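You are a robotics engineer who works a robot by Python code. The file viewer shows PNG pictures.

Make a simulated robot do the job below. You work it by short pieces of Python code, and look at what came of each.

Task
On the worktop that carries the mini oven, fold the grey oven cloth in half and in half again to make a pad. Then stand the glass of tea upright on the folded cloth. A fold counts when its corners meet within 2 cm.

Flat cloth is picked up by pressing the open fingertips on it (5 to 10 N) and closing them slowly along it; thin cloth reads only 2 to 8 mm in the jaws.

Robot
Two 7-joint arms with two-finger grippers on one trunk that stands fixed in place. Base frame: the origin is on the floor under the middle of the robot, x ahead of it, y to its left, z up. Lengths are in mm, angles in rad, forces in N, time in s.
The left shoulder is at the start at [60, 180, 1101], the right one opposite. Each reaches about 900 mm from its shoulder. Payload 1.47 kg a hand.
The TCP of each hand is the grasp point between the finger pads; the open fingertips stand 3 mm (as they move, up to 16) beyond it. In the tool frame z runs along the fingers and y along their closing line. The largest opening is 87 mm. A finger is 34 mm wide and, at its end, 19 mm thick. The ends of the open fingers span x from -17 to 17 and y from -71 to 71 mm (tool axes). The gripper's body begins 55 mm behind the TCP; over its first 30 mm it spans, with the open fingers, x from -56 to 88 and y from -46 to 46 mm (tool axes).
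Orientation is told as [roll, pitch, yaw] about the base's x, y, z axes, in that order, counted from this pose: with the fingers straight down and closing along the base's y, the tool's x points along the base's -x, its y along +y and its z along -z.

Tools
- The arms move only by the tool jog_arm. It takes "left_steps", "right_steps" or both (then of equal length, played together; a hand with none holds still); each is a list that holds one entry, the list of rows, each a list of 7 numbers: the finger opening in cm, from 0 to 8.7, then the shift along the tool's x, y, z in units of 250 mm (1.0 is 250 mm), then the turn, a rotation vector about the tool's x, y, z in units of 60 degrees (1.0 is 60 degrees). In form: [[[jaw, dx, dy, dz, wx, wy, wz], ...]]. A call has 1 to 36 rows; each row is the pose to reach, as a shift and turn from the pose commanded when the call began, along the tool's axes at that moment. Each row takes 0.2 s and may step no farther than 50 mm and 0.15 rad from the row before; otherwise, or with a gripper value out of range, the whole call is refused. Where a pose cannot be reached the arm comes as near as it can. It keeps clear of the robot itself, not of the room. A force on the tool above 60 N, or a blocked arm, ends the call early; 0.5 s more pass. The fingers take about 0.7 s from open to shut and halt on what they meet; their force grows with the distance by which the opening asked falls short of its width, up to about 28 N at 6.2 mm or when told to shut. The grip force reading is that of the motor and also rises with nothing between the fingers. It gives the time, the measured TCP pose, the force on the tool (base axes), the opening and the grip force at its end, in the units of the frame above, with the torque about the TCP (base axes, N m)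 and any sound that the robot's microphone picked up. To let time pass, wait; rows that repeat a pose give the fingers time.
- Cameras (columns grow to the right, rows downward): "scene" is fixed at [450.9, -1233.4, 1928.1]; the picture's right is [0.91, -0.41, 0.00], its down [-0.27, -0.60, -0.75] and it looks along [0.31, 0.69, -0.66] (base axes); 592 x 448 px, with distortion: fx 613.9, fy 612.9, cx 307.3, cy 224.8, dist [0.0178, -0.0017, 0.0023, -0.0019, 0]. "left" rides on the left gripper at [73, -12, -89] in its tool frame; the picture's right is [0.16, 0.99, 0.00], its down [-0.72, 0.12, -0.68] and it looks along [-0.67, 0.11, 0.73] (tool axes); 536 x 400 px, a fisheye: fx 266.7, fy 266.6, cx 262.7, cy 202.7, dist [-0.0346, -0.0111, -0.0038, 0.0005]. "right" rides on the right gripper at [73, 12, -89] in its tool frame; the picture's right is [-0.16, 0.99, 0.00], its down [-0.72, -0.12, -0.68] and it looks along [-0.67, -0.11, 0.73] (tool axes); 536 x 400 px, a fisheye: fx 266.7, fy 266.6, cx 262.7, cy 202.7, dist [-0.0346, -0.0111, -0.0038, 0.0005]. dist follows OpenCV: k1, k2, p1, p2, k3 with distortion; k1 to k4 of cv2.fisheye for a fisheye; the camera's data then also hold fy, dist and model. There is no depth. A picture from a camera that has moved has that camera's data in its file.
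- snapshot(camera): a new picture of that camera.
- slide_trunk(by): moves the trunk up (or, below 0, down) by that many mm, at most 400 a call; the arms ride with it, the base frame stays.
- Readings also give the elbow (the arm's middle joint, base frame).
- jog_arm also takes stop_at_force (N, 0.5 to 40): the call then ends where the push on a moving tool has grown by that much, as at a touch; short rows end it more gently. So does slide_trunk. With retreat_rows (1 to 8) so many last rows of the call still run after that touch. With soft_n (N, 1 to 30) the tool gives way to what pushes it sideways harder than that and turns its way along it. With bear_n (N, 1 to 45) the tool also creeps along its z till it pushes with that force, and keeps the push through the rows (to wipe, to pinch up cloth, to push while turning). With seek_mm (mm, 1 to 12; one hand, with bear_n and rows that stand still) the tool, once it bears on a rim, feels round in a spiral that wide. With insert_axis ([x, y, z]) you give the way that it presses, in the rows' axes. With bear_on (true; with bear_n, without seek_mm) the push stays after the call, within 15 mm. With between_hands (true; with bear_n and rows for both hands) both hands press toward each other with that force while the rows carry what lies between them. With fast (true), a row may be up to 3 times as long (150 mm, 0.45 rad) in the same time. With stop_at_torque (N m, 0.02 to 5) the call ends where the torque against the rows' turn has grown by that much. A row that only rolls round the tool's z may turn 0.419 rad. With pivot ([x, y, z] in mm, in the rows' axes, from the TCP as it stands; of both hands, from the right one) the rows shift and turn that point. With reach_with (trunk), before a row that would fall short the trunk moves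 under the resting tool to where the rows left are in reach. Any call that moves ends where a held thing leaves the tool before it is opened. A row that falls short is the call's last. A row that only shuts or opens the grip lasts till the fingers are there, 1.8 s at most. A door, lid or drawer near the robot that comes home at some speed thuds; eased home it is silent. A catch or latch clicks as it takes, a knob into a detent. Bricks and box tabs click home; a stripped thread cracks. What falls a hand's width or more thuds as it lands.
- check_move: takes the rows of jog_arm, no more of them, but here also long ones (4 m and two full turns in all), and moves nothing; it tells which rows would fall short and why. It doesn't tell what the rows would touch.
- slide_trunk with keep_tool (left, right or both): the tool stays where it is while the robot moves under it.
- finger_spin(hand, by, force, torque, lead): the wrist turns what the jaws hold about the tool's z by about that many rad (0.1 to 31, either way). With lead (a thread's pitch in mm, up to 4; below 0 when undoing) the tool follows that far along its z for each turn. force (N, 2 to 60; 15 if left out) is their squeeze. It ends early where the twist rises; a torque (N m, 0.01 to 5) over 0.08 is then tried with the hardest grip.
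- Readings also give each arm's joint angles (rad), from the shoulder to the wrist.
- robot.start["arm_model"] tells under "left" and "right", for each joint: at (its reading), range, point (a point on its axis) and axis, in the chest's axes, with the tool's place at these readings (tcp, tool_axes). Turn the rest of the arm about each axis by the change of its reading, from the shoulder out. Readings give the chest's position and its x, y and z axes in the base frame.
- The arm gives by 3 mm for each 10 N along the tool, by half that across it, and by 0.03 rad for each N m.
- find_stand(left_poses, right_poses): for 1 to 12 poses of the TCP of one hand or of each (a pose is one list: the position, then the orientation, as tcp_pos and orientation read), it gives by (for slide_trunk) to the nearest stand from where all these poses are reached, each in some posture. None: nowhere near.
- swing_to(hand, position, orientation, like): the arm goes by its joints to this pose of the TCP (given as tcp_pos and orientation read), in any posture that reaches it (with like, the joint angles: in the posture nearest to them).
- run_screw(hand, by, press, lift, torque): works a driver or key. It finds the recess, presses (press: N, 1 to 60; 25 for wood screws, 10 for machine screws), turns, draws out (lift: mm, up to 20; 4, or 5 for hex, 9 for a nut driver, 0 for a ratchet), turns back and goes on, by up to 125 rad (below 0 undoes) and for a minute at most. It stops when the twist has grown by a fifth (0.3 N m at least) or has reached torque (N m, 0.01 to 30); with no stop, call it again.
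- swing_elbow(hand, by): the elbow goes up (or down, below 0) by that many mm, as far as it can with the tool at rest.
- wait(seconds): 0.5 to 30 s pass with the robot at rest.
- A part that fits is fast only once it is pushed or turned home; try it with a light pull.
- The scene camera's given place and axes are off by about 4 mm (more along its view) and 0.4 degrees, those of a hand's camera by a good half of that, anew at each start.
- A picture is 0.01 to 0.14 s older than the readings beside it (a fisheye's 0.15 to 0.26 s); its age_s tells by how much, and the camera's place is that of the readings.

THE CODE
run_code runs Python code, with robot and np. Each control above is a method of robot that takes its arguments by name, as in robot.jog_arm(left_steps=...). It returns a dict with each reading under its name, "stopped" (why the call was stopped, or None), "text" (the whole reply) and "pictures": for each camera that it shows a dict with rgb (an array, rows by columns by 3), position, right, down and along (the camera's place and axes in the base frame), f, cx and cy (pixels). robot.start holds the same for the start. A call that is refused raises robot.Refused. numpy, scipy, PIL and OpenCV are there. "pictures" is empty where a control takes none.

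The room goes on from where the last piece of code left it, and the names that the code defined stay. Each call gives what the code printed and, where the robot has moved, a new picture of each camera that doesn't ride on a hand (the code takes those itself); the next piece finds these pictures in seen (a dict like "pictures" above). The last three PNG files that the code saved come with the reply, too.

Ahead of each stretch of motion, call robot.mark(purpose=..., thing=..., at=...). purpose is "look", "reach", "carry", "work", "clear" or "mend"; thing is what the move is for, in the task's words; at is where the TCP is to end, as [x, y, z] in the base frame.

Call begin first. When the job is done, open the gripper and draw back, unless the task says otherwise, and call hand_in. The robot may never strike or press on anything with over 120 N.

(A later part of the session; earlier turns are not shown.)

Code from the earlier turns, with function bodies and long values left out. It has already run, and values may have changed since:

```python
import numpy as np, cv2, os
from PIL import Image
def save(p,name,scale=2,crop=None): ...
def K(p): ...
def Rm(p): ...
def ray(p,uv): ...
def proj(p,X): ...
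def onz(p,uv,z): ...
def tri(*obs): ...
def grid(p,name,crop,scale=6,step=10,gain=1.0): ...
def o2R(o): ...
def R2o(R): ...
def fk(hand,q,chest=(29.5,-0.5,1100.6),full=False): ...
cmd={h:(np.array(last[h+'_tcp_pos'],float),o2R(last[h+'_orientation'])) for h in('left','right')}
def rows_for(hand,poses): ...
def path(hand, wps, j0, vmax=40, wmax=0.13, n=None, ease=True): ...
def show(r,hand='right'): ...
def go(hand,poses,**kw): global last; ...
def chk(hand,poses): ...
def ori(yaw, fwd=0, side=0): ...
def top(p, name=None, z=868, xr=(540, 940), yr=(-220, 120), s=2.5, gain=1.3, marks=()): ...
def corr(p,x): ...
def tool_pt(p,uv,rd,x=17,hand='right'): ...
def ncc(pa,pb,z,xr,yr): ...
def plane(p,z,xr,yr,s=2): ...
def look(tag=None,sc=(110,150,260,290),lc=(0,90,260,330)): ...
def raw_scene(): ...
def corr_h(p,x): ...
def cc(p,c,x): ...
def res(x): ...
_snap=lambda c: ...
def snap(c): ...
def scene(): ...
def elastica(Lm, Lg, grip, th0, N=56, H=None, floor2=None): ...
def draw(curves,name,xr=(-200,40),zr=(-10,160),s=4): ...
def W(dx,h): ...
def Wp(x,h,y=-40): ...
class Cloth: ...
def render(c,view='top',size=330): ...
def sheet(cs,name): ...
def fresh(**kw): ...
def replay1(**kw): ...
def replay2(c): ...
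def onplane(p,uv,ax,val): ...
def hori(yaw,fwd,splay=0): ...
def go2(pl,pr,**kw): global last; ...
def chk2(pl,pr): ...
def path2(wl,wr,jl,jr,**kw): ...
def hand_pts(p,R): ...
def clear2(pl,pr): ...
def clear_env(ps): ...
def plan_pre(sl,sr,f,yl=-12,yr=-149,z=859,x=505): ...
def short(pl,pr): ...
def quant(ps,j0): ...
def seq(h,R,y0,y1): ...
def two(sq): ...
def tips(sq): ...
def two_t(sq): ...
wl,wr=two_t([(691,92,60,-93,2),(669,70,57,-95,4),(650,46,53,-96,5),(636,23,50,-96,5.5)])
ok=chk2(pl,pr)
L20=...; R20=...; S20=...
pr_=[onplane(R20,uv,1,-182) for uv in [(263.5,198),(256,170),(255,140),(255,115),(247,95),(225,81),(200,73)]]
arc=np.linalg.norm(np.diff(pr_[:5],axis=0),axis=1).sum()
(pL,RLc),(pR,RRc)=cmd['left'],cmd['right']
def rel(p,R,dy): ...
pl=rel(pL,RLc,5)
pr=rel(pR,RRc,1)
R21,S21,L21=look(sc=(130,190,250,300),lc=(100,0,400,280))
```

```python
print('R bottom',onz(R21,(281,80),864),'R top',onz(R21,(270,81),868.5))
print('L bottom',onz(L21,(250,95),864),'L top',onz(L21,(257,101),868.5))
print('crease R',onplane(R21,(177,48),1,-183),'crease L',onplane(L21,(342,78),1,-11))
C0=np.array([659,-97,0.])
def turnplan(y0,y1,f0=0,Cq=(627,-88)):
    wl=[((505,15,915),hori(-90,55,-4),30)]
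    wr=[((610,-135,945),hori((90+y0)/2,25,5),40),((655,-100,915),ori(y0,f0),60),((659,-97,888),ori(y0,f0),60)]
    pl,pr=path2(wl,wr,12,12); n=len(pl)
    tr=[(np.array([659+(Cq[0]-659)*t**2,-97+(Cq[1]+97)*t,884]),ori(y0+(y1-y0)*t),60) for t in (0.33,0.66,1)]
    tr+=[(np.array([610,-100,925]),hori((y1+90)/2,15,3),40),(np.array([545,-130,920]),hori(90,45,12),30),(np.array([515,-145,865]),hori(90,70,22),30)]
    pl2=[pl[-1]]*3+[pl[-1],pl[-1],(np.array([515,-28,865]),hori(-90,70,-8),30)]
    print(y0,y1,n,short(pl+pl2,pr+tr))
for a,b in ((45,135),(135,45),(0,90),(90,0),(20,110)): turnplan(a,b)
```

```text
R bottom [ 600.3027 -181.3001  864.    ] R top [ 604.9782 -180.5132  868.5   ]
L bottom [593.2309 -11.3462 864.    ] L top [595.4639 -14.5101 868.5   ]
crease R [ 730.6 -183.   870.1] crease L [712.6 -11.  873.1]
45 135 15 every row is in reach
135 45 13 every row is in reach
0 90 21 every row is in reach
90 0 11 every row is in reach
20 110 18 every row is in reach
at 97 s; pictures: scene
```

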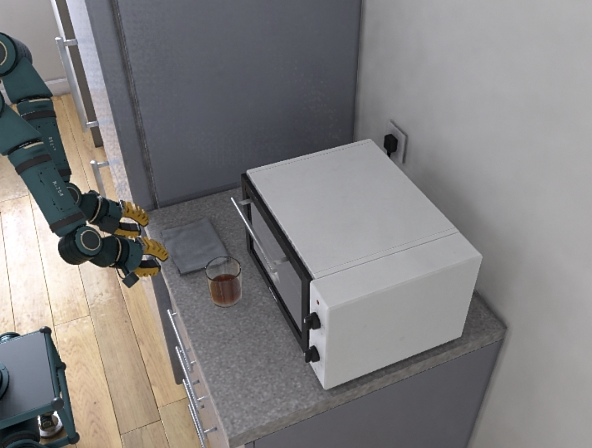

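```python
y0,y1=30,120
wl=[((505,10,915),hori(-90,55,-4),12)]
wr=[((608,-135,945),hori(60,25,5),40),((654,-100,912),ori(y0),58),((659,-97,887),ori(y0),58)]
pl,pr=path2(wl,wr,12,12); pr=quant(pr,12); clear2(pl,pr); clear_env(pl); clear_env(pr)
Cq=np.array([621,-80,0.])
n=16; tt=np.arange(1,n+1)/n; ss=np.where(tt<.2,tt*tt/.4,np.where(tt>.8,.8-(1-tt)**2/.4,tt-.1))/.8
P0=np.array([659,-97,883.])
turn=[(P0,ori(y0),58)]*3+[(np.array([659+(Cq[0]-659)*t**2.5,-97+(Cq[1]+97)*t,883]),ori(y0+(y1-y0)*t),58) for t in ss]
clear_env(turn); clear2([pl[-1]]*len(turn),turn)
if chk2(pl,pr):
    robot.mark(purpose='reach',thing='grey oven cloth',at=[659,-97,882])
    r=go2(pl,pr)
    c=chk('right',turn)
    R22,S22,L22=look(sc=(110,170,250,300),lc=(100,0,400,280))
```

```text
hand-hand [ 37.  37.  35.  37.  49.  63.  71.  78.  85.  94.  95.  99. 105. 113. 118. 119. 120.]
fridge,worktop,oven,handle,glass [ 57.  46. 253. 272. 228.]
fridge,worktop,oven,handle,glass [163.  17.  96.  92.  96.]
fridge,worktop,oven,handle,glass [132.  13.  77.  90.  54.]
hand-hand [120. 120. 120. 122. 123. 121. 118. 116. 114. 113. 112. 112. 110. 100.  90.  81.  74.  70.  69.]
every row is in reach
stopped None t 101.2 pos [503.9, 9.2, 916.3] ori [0.954, -0.003, -1.64] F [-0.3, -0.2, 0.2] T [0.0, 0.02, -0.01] gap 14.3 grip 5.3 q [-0.035, 0.899, 0.389, 2.363, -2.553, 1.196, 0.901] elbow [365.5, 225.6, 1296.0] chest [29.6, -0.4, 1100.8]
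stopped None t 101.2 pos [657.2, -97.2, 886.4] ori [-0.002, 0.002, 0.524] F [0.2, 0.9, -0.1] T [0.01, 0.01, -0.01] gap 59.2 grip 3.6 q [-0.695, 1.431, -1.227, 1.29, -2.143, -1.122, 2.204] elbow [359.2, -0.1, 1208.6] chest [29.6, -0.4, 1100.8]
every row is in reach
at 101 s; pictures: scene, a.png, b.png, c.png
```

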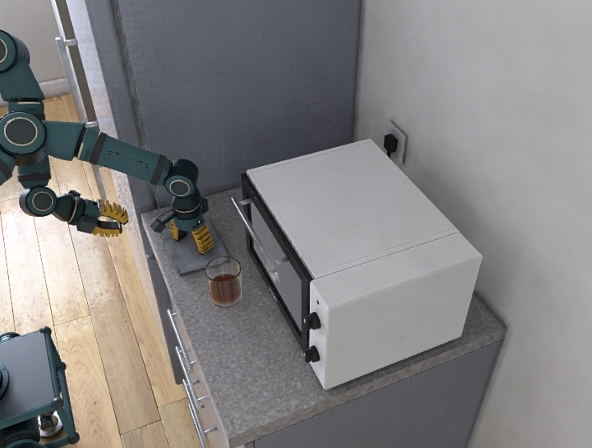

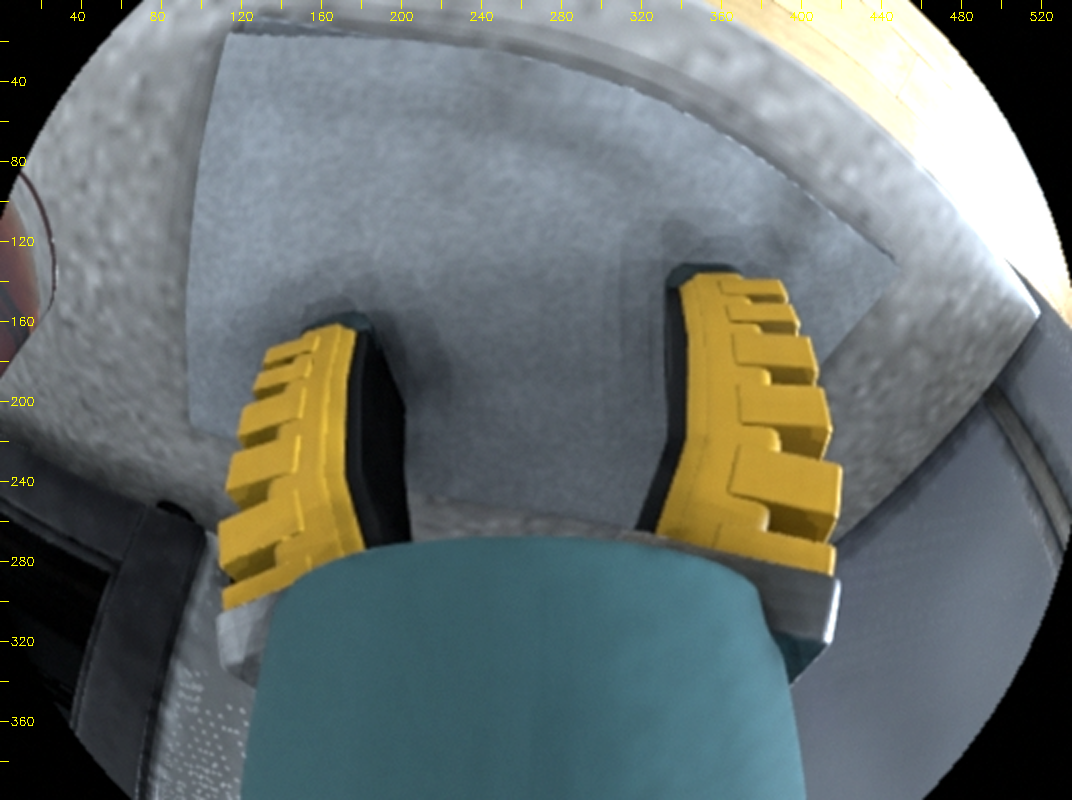

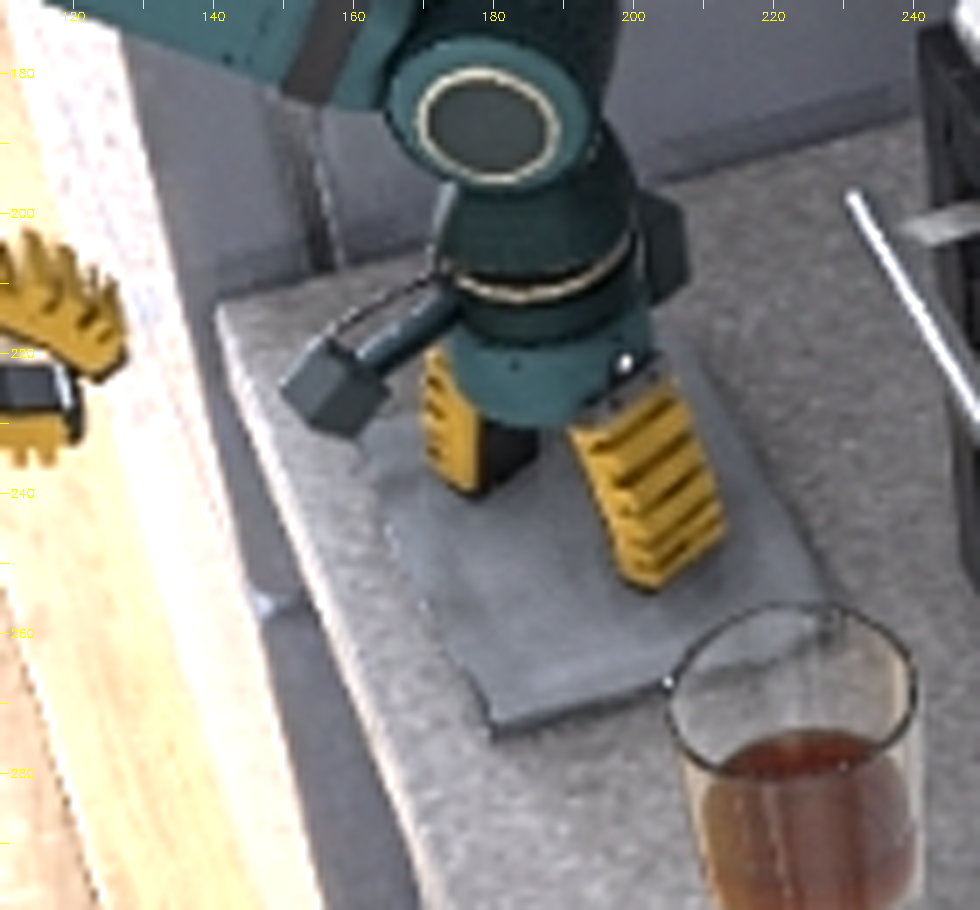

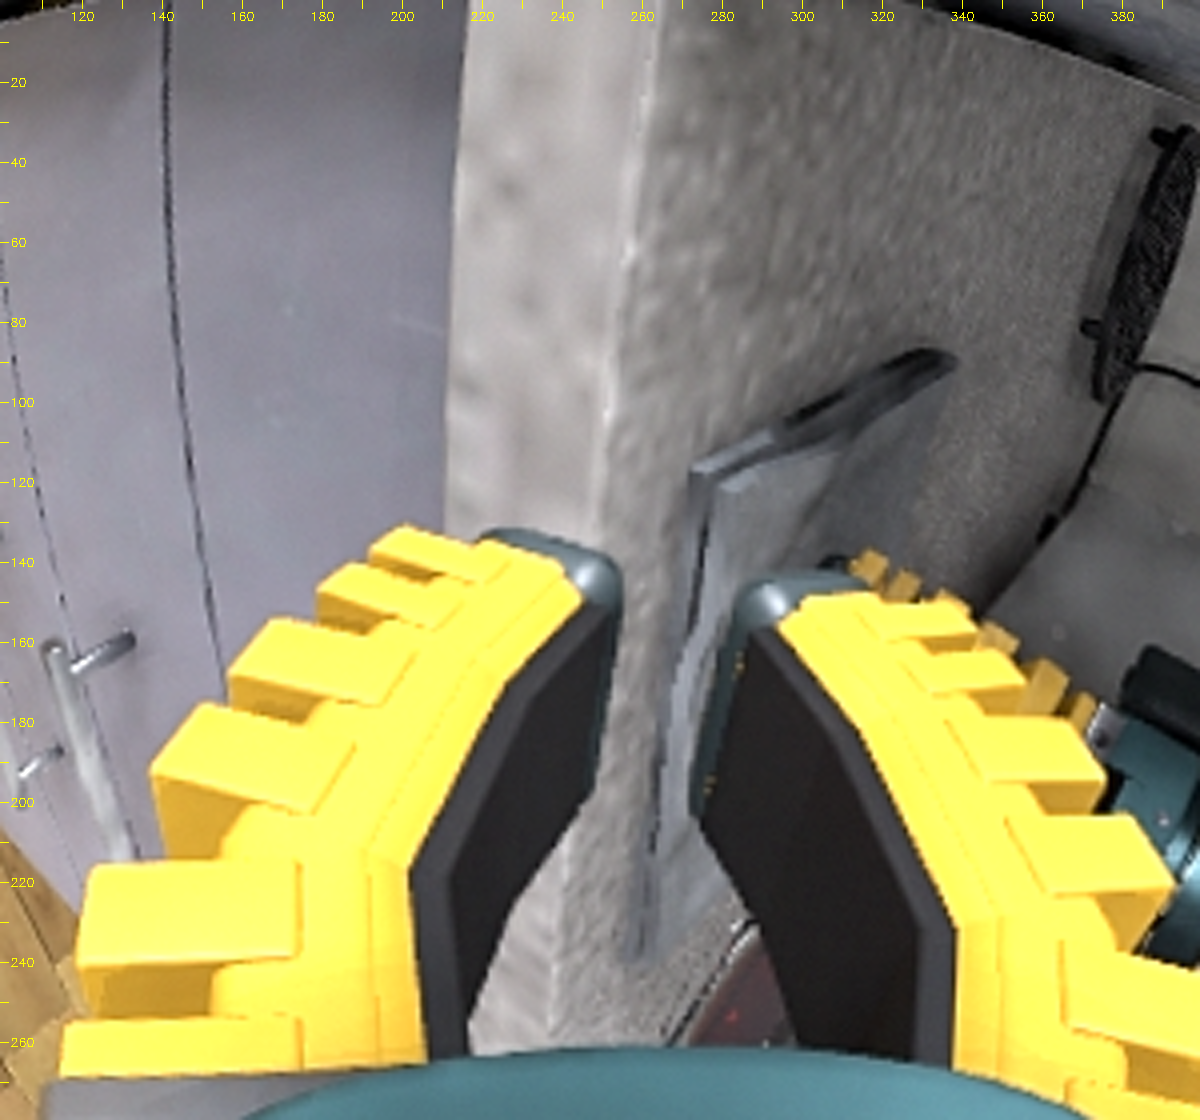

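```python
robot.mark(purpose='work',thing='grey oven cloth',at=[621,-80,882])
r=go('right',turn,bear_n=3.5)
R23,S23,L23=look(sc=(110,170,250,300),lc=(100,0,400,280))
```

```text
t: 105.5
left_tcp_pos: [503.7, 9.2, 916.4]
left_orientation: [0.954, -0.003, -1.64]
left_force: [0.4, 0.2, -0.6]
left_torque: [0.03, -0.05, 0.0]
left_finger_gap: 14.3
left_gripper_force: 5.2
left_joint angles: [-0.035, 0.899, 0.389, 2.361, -2.553, 1.196, 0.901]
left_elbow: [365.5, 225.6, 1296.0]
right_tcp_pos: [619.8, -79.8, 880.1]
right_orientation: [-0.002, 0.002, 2.095]
right_force: [0.2, 0.6, 3.5]
right_torque: [0.03, -0.04, -0.02]
right_finger_gap: 59.7
right_gripper_force: 3.7
right_joint angles: [-0.719, 1.253, -0.977, 1.473, -2.388, -0.901, 0.726]
right_elbow: [346.7, -15.0, 1259.6]
right joints allow a turn about the tool's z of: [1.745, -4.014]
trunk travel left (down, up): [-100.0, 130.0]
chest position: [29.4, -0.4, 1100.8]
chest axes: [[1.0, 0.0, 0.0002], [0.0, 1.0, -0.0002], [-0.0002, 0.0002, 1.0]]
at 106 s; pictures: scene, a.png, b.png, c.png
```

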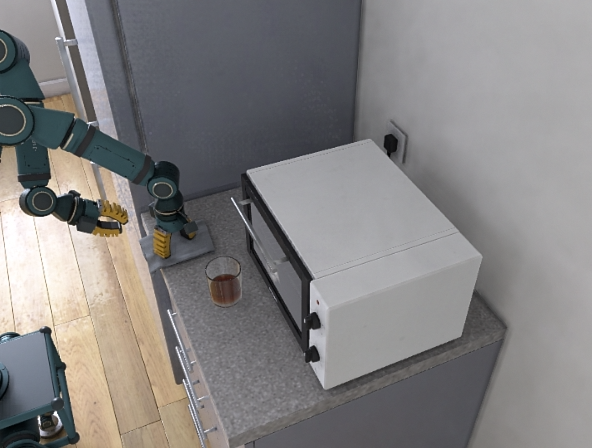

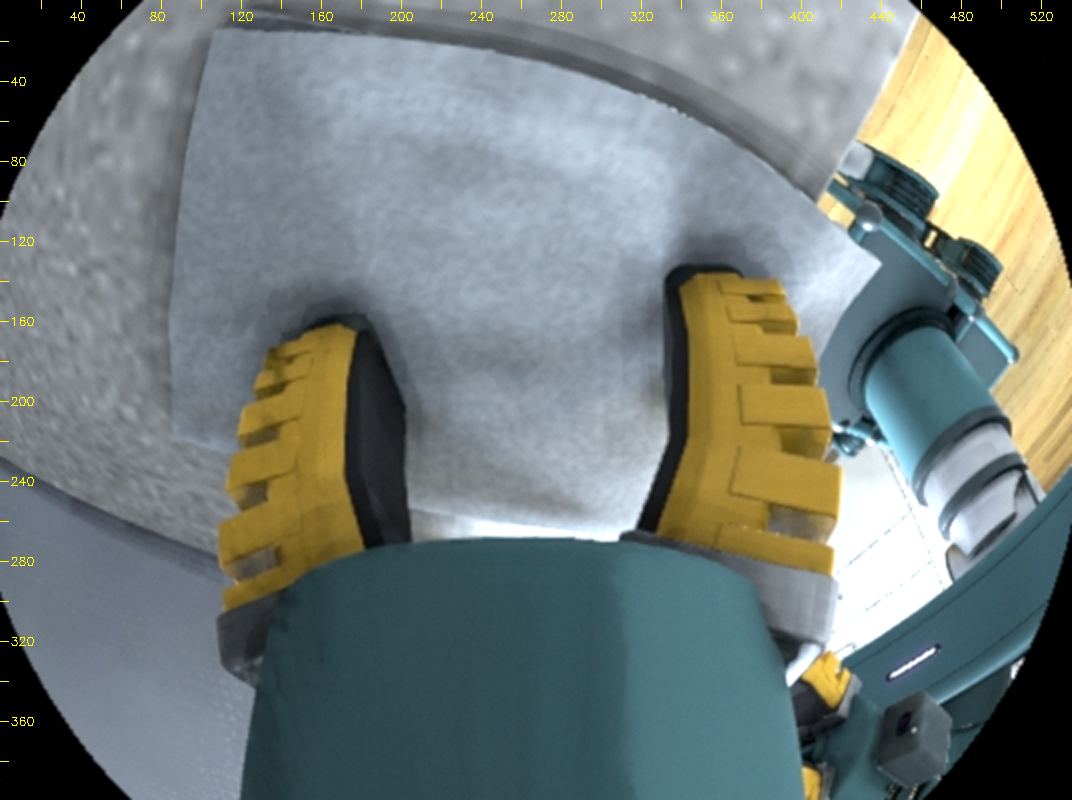

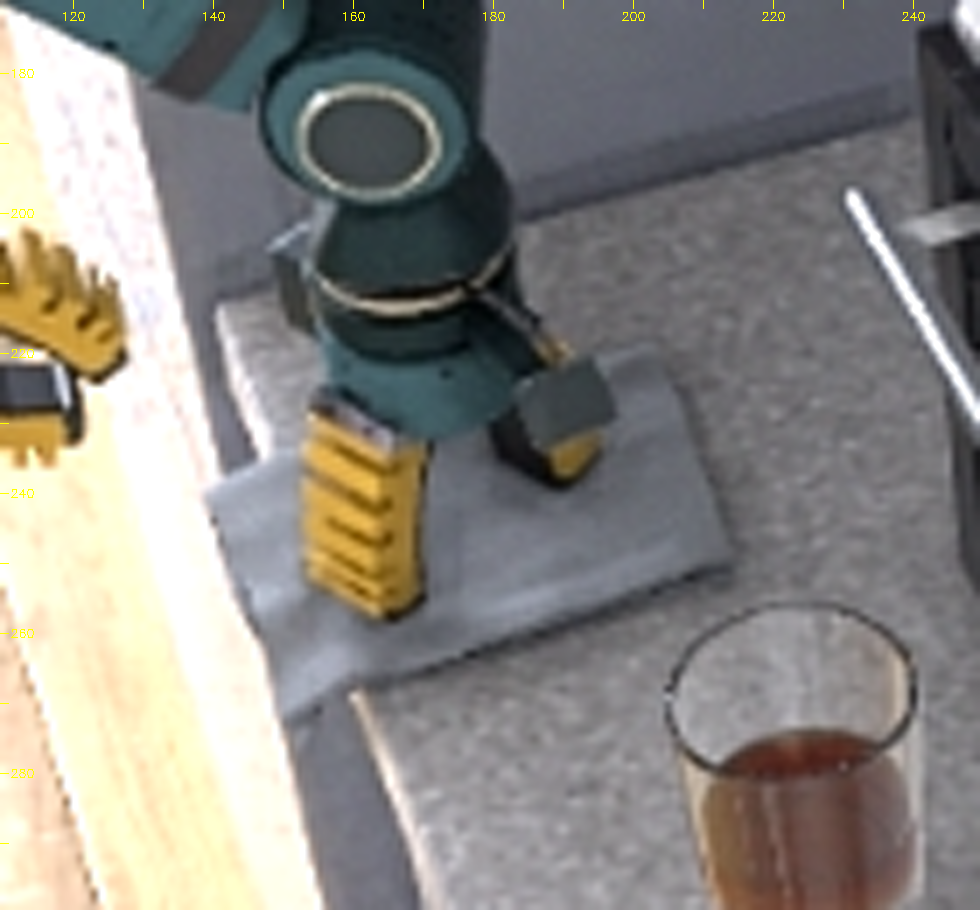

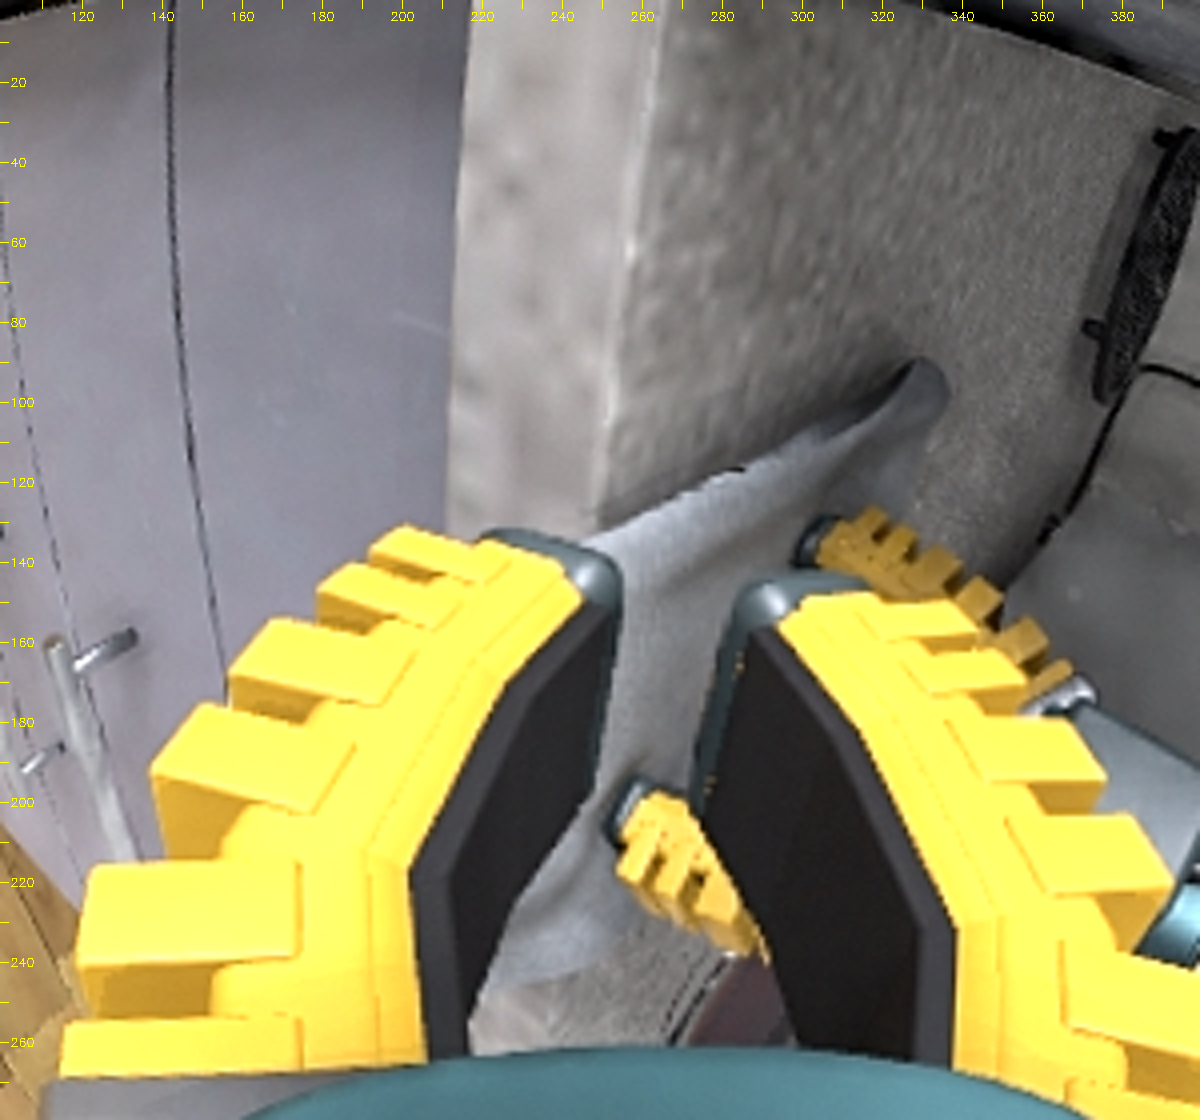

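```python
print('near right',tri((R23,(440,130)),(S23,(149.7,272.5))),'near left',onplane(S23,(138.7,240.5),0,535),onz(S23,(138.7,240.5),866))
print('far right',onz(R23,(108,15),869),onz(S23,(214.5,250),868),'far left',onz(R23,(86,218),871),onz(S23,(204,219.5),871))
p0,Rc=cmd['right']
def plan2(sl,sr,sp_,yc=-84,yd=-80):
    hs=sp_/2
    L=lambda x,z,f,y: (np.array([x-14*np.sin(np.radians(f))*np.cos(np.radians(sl)),y+hs-14*np.sin(np.radians(f))*np.sin(np.radians(sl)),z+14*np.cos(np.radians(f))]),hori(-90,f,sl),30)
    Rr_=lambda x,z,f,y: (np.array([x-14*np.sin(np.radians(f))*np.cos(np.radians(sr)),y-hs-14*np.sin(np.radians(f))*np.sin(np.radians(sr)),z+14*np.cos(np.radians(f))]),hori(90,f,sr),30)
    sq=[(520,853,70,yc),(560,857,70,yc),(552,930,65,yc),(550,1000,60,yd),(620,975,52,yd),(665,925,45,yd),(620,890,45,yd)]
    pl=[(cmd['left'][0],cmd['left'][1],30)]*2+[L(510,875,66,yc+12)]+[L(*s_) for s_ in sq]
    pr=[(p0+[-4,-3,28],hori(112,5,0),58),((545,-140,925),hori(95,40,sr/2),40),Rr_(520,885,64,yc-8)]+[Rr_(*s_) for s_ in sq]
    return pl,pr
for sp_ in (100,110):
  for sl,sr in ((-4,14),(-8,18),(-8,26),(-14,20)):
    pl,pr=plan2(sl,sr,sp_); print(sp_,sl,sr,short(pl,pr)); clear2(pl[3:],pr[3:]); clear_env(pl[5:]); clear_env(pr[5:])
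```

```text
near right (array([ 538. , -137. ,  859.5]), [np.float64(0.2), np.float64(0.2)]) near left [535.  -79.3 916.9] [539.2026 -21.1115 866.    ]
far right [ 702.8042 -134.2117  869.    ] [ 701.952  -135.5127  868.    ] far left [713.0368 -10.3605 871.    ] [712.1715 -16.7445 871.    ]
100 -4 14 right hand would fall short: row 3, 4, 5, 6 (row 3: joint 2, 5 at its end (1 is at the shoulder); short by 6.0 mm and 0.052 rad; another posture of the arm reaches the la
hand-hand [11. 11. 11. 10.  9.  9.  9.]
fridge,worktop,oven,handle,glass [ 28.  15. 168. 188. 174.]
fridge,worktop,oven,handle,glass [194.  15. 103. 106.  40.]
100 -8 18 right hand would fall short: row 4, 5 (row 4: joint 2, 5 at its end (1 is at the shoulder); short by 24.0 mm and 0.07 rad; another posture of the arm reaches the last pos
hand-hand [19. 19. 18. 16. 13. 11. 11.]
fridge,worktop,oven,handle,glass [ 20.  15. 168. 192. 178.]
fridge,worktop,oven,handle,glass [198.  15. 103. 100.  31.]
100 -8 26 every row is in reach
hand-hand [30. 30. 28. 26. 23. 20. 20.]
fridge,worktop,oven,handle,glass [ 20.  15. 168. 192. 178.]
fridge,worktop,oven,handle,glass [205.  15. 100.  89.  18.]
100 -14 20 left hand would fall short: row 5, 6, 7, 8 (row 5: joint 5 at its end (1 is at the shoulder); short by 4.0 mm and 0.0 rad; another posture of the arm reaches the last pos
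hand-hand [28. 28. 25. 23. 19. 15. 15.]
fridge,worktop,oven,handle,glass [ 10.  15. 168. 199. 183.]
fridge,worktop,oven,handle,glass [200.  15. 103.  98.  27.]
110 -4 14 right hand would fall short: row 3, 4, 5, 6 (row 3: joint 5 at its end (1 is at the shoulder); short by 9.0 mm and 0.07 rad; another posture of the arm reaches the last p
hand-hand [20. 20. 19. 18. 16. 14. 14.]
fridge,worktop,oven,handle,glass [ 23.  15. 172. 192. 179.]
fridge,worktop,oven,handle,glass [199.  15. 102. 106.  38.]
110 -8 18 right hand would fall short: row 4, 5 (row 4: joint 2, 5 at its end (1 is at the shoulder); short by 22.0 mm and 0.07 rad; another posture of the arm reaches the last pos
hand-hand [29. 29. 27. 25. 22. 19. 19.]
fridge,worktop,oven,handle,glass [ 15.  15. 172. 196. 182.]
fridge,worktop,oven,handle,glass [203.  15. 101. 100.  29.]
110 -8 26 every row is in reach
hand-hand [40. 40. 38. 36. 32. 28. 28.]
fridge,worktop,oven,handle,glass [ 15.  15. 172. 196. 182.]
fridge,worktop,oven,handle,glass [210.  15. 100.  89.  17.]
110 -14 20 left hand would fall short: row 3, 5, 6, 7, 8, 9 (row 3: joint 5 at its end (1 is at the shoulder); short by 6.0 mm and 0.035 rad; another posture of the arm reaches the 
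hand-hand [38. 38. 35. 33. 29. 25. 25.]
fridge,worktop,oven,handle,glass [  5.  15. 172. 202. 188.]
fridge,worktop,oven,handle,glass [205.  15. 101.  98.  26.]
at 106 s; pictures: scene
```

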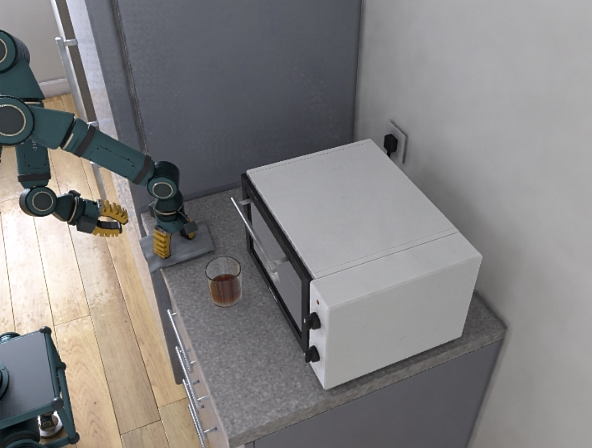

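```python
def tipL(x,y,z,f,s_,j=0): R=hori(-90,f,s_); return (np.array([x,y,z])-14*R[:,2],R,j)
def tipR(x,y,z,f,s_,j=0): R=hori(90,f,s_); return (np.array([x,y,z])-14*R[:,2],R,j)
def plan3(sl,sr,f,sp_=104,yc=-80,yd=-80):
    hs=sp_/2
    wl=[tipL(518,yc+hs+14,885,f-4,sl,36),tipL(522,yc+hs,858,f,sl,36)]
    wr=[(p0+[-10,-3,30],hori(114,5,0),64),((550,-135,928),hori(96,36,sr/2),50),tipR(520,yc-hs-8,888,f-5,sr,36),tipR(522,yc-hs,858,f,sr,36)]
    sq=[(560,858,f,yc),(552,930,f-3,yc),(550,1000,f-6,yd),(620,975,52,yd),(665,925,45,yd),(620,890,45,yd)]
    el=[tipL(x,y+hs,z,f_,sl,36) for x,z,f_,y in sq]; er=[tipR(x,y-hs,z,f_,sr,36) for x,z,f_,y in sq]
    pl,pr=path2(wl,wr,12,64)
    return pl,pr,el,er
for f in (58,64):
  for sl,sr in ((-4,16),(-6,20),(-8,24)):
    pl,pr,el,er=plan3(sl,sr,f); print(f,sl,sr,len(pl),short(pl+el,pr+er)); clear2(el,er)
```

```text
58 -4 16 12 every row is in reach
hand-hand [15. 14. 14. 14. 12. 12.]
58 -6 20 12 every row is in reach
hand-hand [21. 20. 19. 19. 16. 16.]
58 -8 24 12 every row is in reach
hand-hand [27. 25. 24. 24. 21. 21.]
64 -4 16 13 right hand would fall short: row 12, 13, 14 (row 12: joint 2, 5 at its end (1 is at the shoulder); short by 8.0 mm and 0.017 rad; another posture of the arm reaches the l
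hand-hand [16. 16. 15. 14. 12. 12.]
64 -6 20 13 every row is in reach
hand-hand [22. 21. 21. 19. 16. 16.]
64 -8 24 13 every row is in reach
hand-hand [29. 28. 27. 24. 21. 21.]
at 106 s; pictures: scene
```

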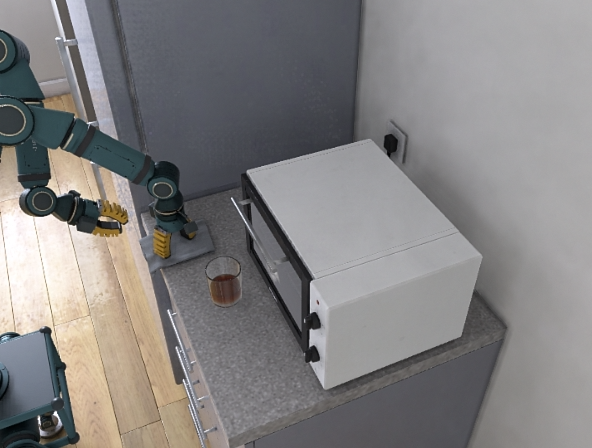

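```python
SL,SR,FT,yc,hs=-6,20,62,-80,52
wl=[tipL(512,yc+hs+14,885,FT-4,SL,36),tipL(516,yc+hs,856,FT,SL,36)]
wr=[(p0+[-12,-3,30],hori(114,5,0),66),((548,-135,930),hori(96,36,SR/2),50),tipR(514,yc-hs-8,890,FT-5,SR,36),tipR(516,yc-hs,856,FT,SR,36)]
keep=cmd['right']; cmd['right']=(p0+[-4,0,0],Rc)
pl,pr=path2(wl,wr,12,66,vmax=32); cmd['right']=keep
pr=[(p0+[-2,0,0],Rc,58),(p0+[-4,0,0],Rc,58)]+quant(pr,66); pl=[(cmd['left'][0],cmd['left'][1],12)]*2+quant(pl,12)
print([round(x[2]) for x in pr]); clear2(pl,pr); clear_env(pl); clear_env(pr[3:])
if chk2(pl,pr):
    robot.mark(purpose='reach',thing='corners of the folded cloth',at=pr[-1][0].tolist())
    r=go2(pl,pr)
    R24,S24,L24=look(sc=(100,190,240,320),lc=(130,30,400,280))
```

```text
[58, 58, 66, 66, 66, 61, 57, 54, 51, 47, 42, 36, 36, 36, 36]
hand-hand [66. 64. 64. 64. 57. 55. 59. 59. 50. 41. 36. 35. 31. 24. 22.]
fridge,worktop,oven,handle,glass [ 95.  50. 289. 322. 254.]
fridge,worktop,oven,handle,glass [133.  32.  96.  87.  76.]
every row is in reach
stopped None t 110.0 pos [503.0, -27.6, 864.9] ori [1.07, -0.006, -1.677] F [0.6, 1.4, -0.2] T [-0.01, 0.01, 0.01] gap 37.7 grip 4.5 q [-0.093, 1.14, 0.325, 2.272, -2.724, 1.407, 0.984] elbow [401.7, 180.1, 1226.1] chest [30.4, 0.7, 1100.4]
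stopped None t 110.0 pos [504.2, -136.9, 861.7] ori [-1.075, -0.002, 1.915] F [0.2, -0.7, -0.1] T [-0.01, -0.01, -0.01] gap 38.2 grip 4.5 q [1.461, 1.96, 1.264, 2.412, -2.859, 1.051, -0.929] elbow [132.2, -437.0, 850.4] chest [30.4, 0.7, 1100.4]
at 110 s; pictures: scene, a.png, b.png, c.png
```

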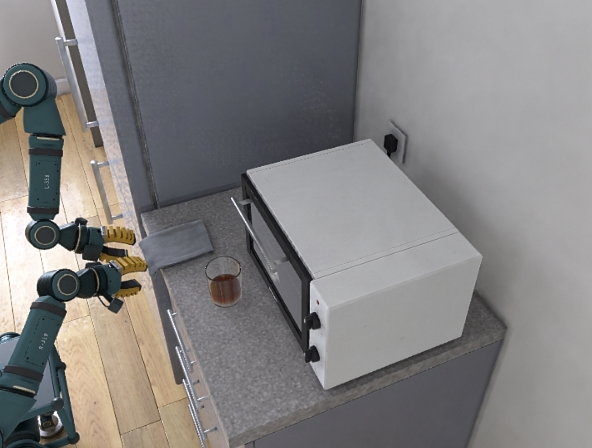

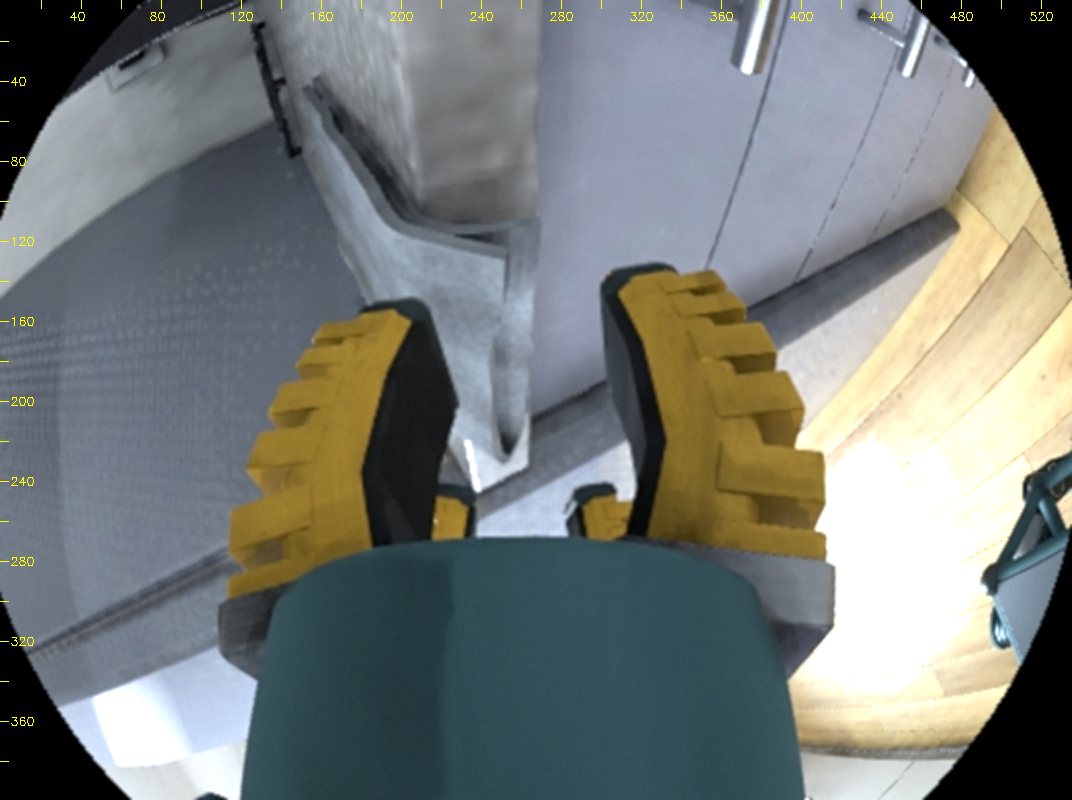

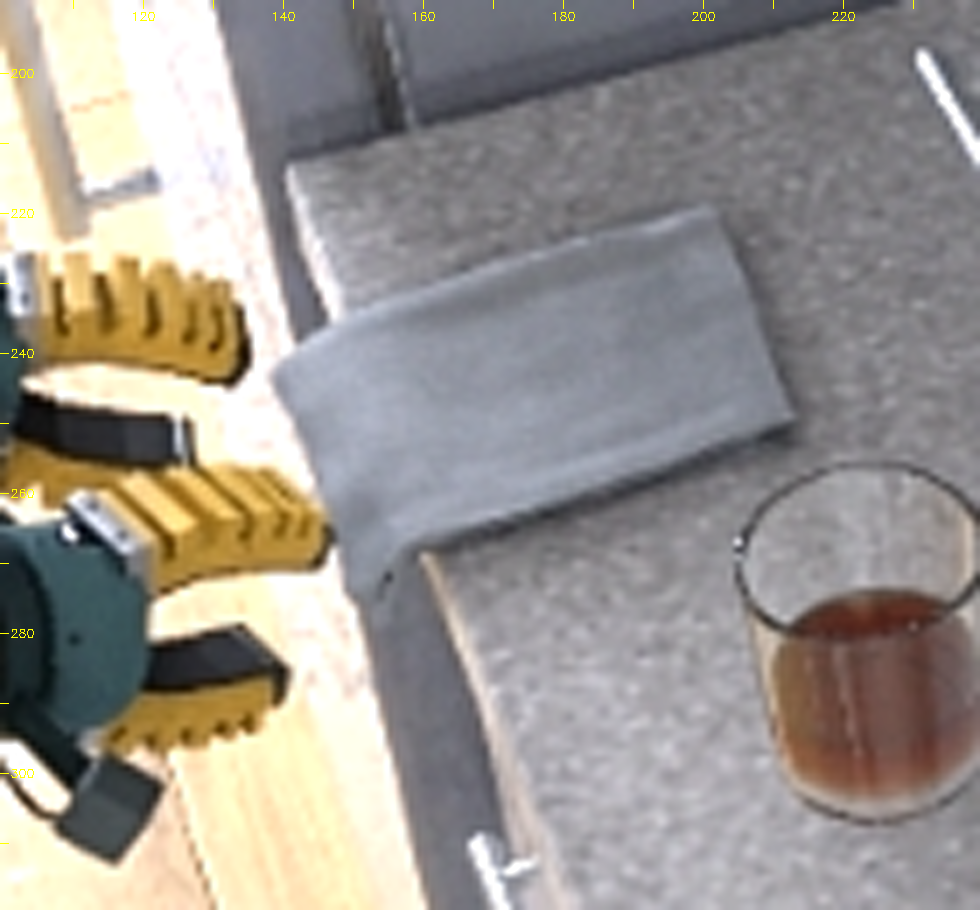

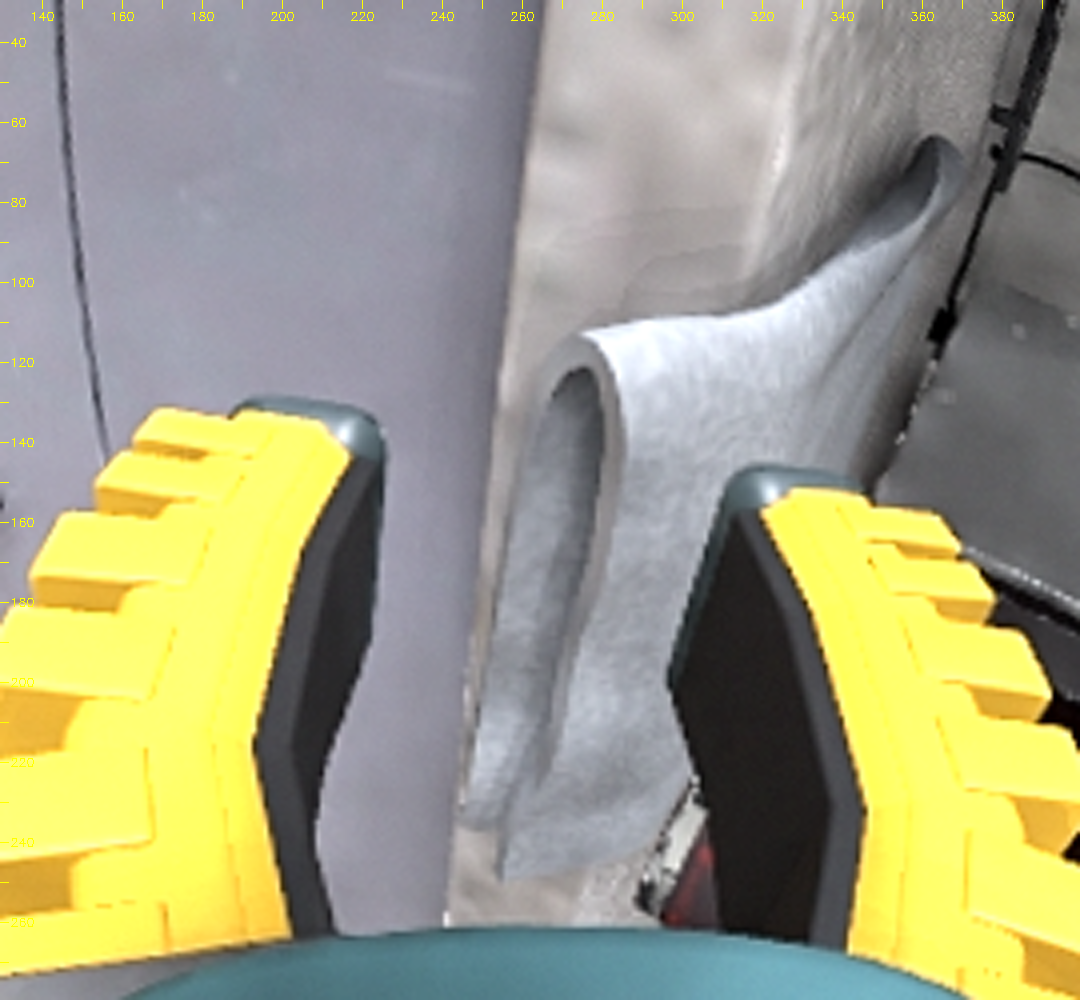

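```python
print('right bottom',tri((R24,(267,110)),(L24,(246,234))),'right top',tri((R24,(254,125)),(L24,(255,249))))
print('left crease',tri((L24,(275,113)),(R24,(255,233))))
print('left lower layer',onplane(L24,(260,140),0,538),onplane(L24,(255,175),0,538),'upper',onplane(L24,(285,140),0,535),onplane(L24,(279,175),0,535))
print('right lower profile',[onplane(R24,uv,1,-143).tolist() for uv in [(267,110),(240,112),(215,107),(200,92)]])
sq=[(560,858,62,-80),(552,930,60,-80),(550,1000,56,-80),(620,975,52,-80),(665,925,45,-80),(620,890,45,-80)]
el=[tipL(x,y+hs,z,f_,SL,36) for x,z,f_,y in sq]; er=[tipR(x,y-hs,z,f_,SR,36) for x,z,f_,y in sq]
print(short(el,er))
```

```text
right bottom (array([ 543.7, -138.4,  835.5]), [np.float64(0.1), np.float64(0.1)]) right top (array([ 535.4, -140. ,  848.8]), [np.float64(0.9), np.float64(0.9)])
left crease (array([533.2, -10.8, 849.7]), [np.float64(0.6), np.float64(0.6)])
left lower layer [538.  -34.2 840.5] [538.  -61.8 840.1] upper [535.  -25.4 856.3] [535.  -50.3 857. ]
right lower profile [[539.0, -143.0, 838.2], [544.4, -143.0, 850.9], [555.1, -143.0, 860.2], [573.0, -143.0, 862.2]]
every row is in reach
at 110 s; pictures: scene
```

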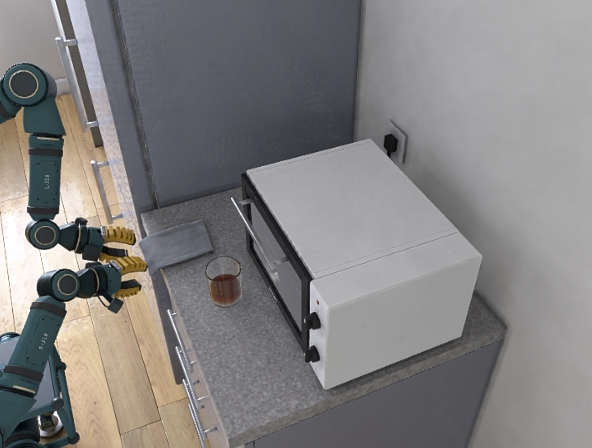

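```python
sqR=[(520,854,46),(529,851,56),(541,850.5,56),(553,850.5,56),(563,850.5,56),(568,851,56),(567,855,46),(565,859,36),(563,863,26),(561,866,16),(560,868,0),(560,868,0),(560,868,0),(560,868,0)]
pr=[tipR(x,-132+4*min(1,(x-516)/40) if i<5 else -128,z,FT,SR,j) for i,(x,z,j) in enumerate(sqR)]
pl=[tipL(x+2*min(1,i/3),-28+6*min(1,(x-516)/30) if i<5 else -22,z+(2 if i<8 else 0),FT,SL,j) for i,(x,z,j) in enumerate(sqR)]
clear2(pl,pr)
if chk2(pl,pr):
    robot.mark(purpose='reach',thing='corners of the folded cloth',at=pr[-1][0].tolist())
    r=go2(pl,pr)
    def jaws():
        Ra=snap('right'); La=snap('left')
        Image.fromarray(np.hstack([cv2.resize(np.clip(p['rgb'][40:280,170:370]*g_,0,255).astype(np.uint8),None,fx=3,fy=3,interpolation=cv2.INTER_CUBIC) for p,g_ in ((La,1.3),(Ra,1.8))])).save('a.png'); return Ra,La
    R25,L25=jaws()
```

```text
hand-hand [22. 23. 25. 25. 25. 25. 25. 25. 24. 24. 24. 24. 24. 24.]
every row is in reach
stopped None t 113.3 pos [547.9, -20.6, 875.5] ori [1.082, -0.001, -1.677] F [-0.9, -0.6, -0.4] T [-0.01, -0.05, 0.0] gap 0.0 grip 24.5 q [-0.072, 1.093, 0.311, 2.176, -2.735, 1.274, 0.935] elbow [397.7, 191.5, 1238.8] chest [30.4, 0.7, 1100.0]
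stopped None t 113.3 pos [549.0, -131.3, 873.9] ori [-1.075, -0.003, 1.917] F [0.1, -0.3, 0.0] T [0.01, 0.02, -0.06] gap 0.2 grip 26.0 q [1.3, 1.826, 1.3, 2.297, -2.824, 1.004, -0.782] elbow [189.3, -452.0, 890.8] chest [30.4, 0.7, 1100.0]
at 115 s; pictures: scene, a.png
```

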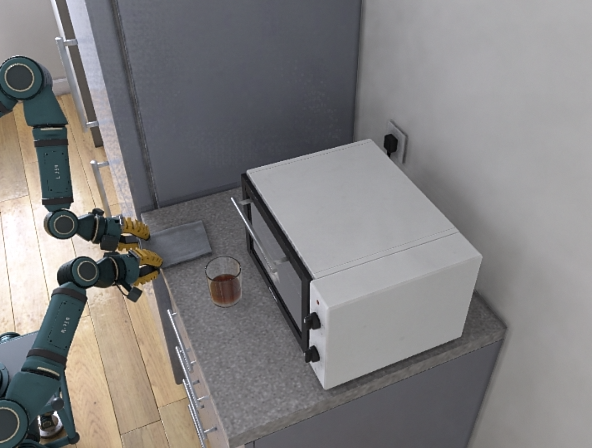

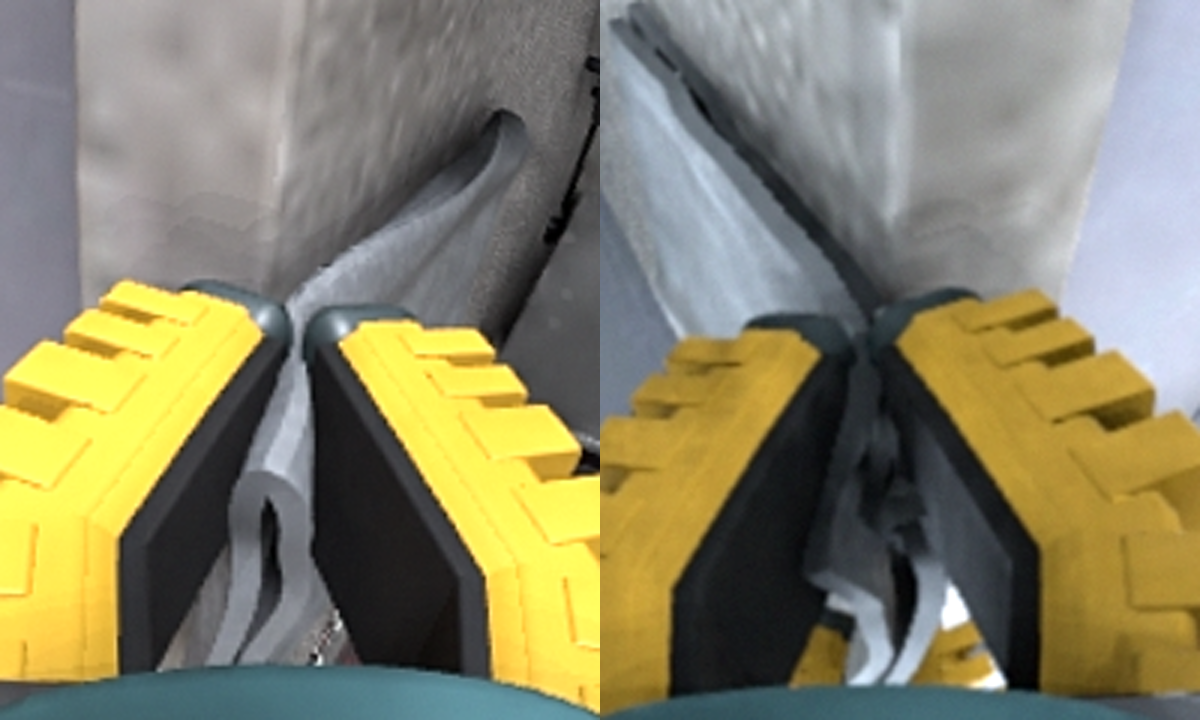

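```python
def avg(c,n=5):
    ps_=[snap(c) for _ in range(n)]; p=dict(ps_[0]); p['rgb']=np.mean([q['rgb'].astype(float) for q in ps_],0).astype(np.uint8); return p
def gam(p,g=0.6): q=dict(p); q['rgb']=(255*(p['rgb']/255.)**g).astype(np.uint8); return q
R25=avg('right'); S25=avg('scene',3)
grid(gam(R25),'a.png',(210,120,320,275),7,10); grid(gam(L25,0.8),'b.png',(210,120,320,275),7,10); grid(S25,'c.png',(110,210,230,295),8,10,gain=1.4)
```

```text
at 115 s; pictures: a.png, b.png, c.png
```

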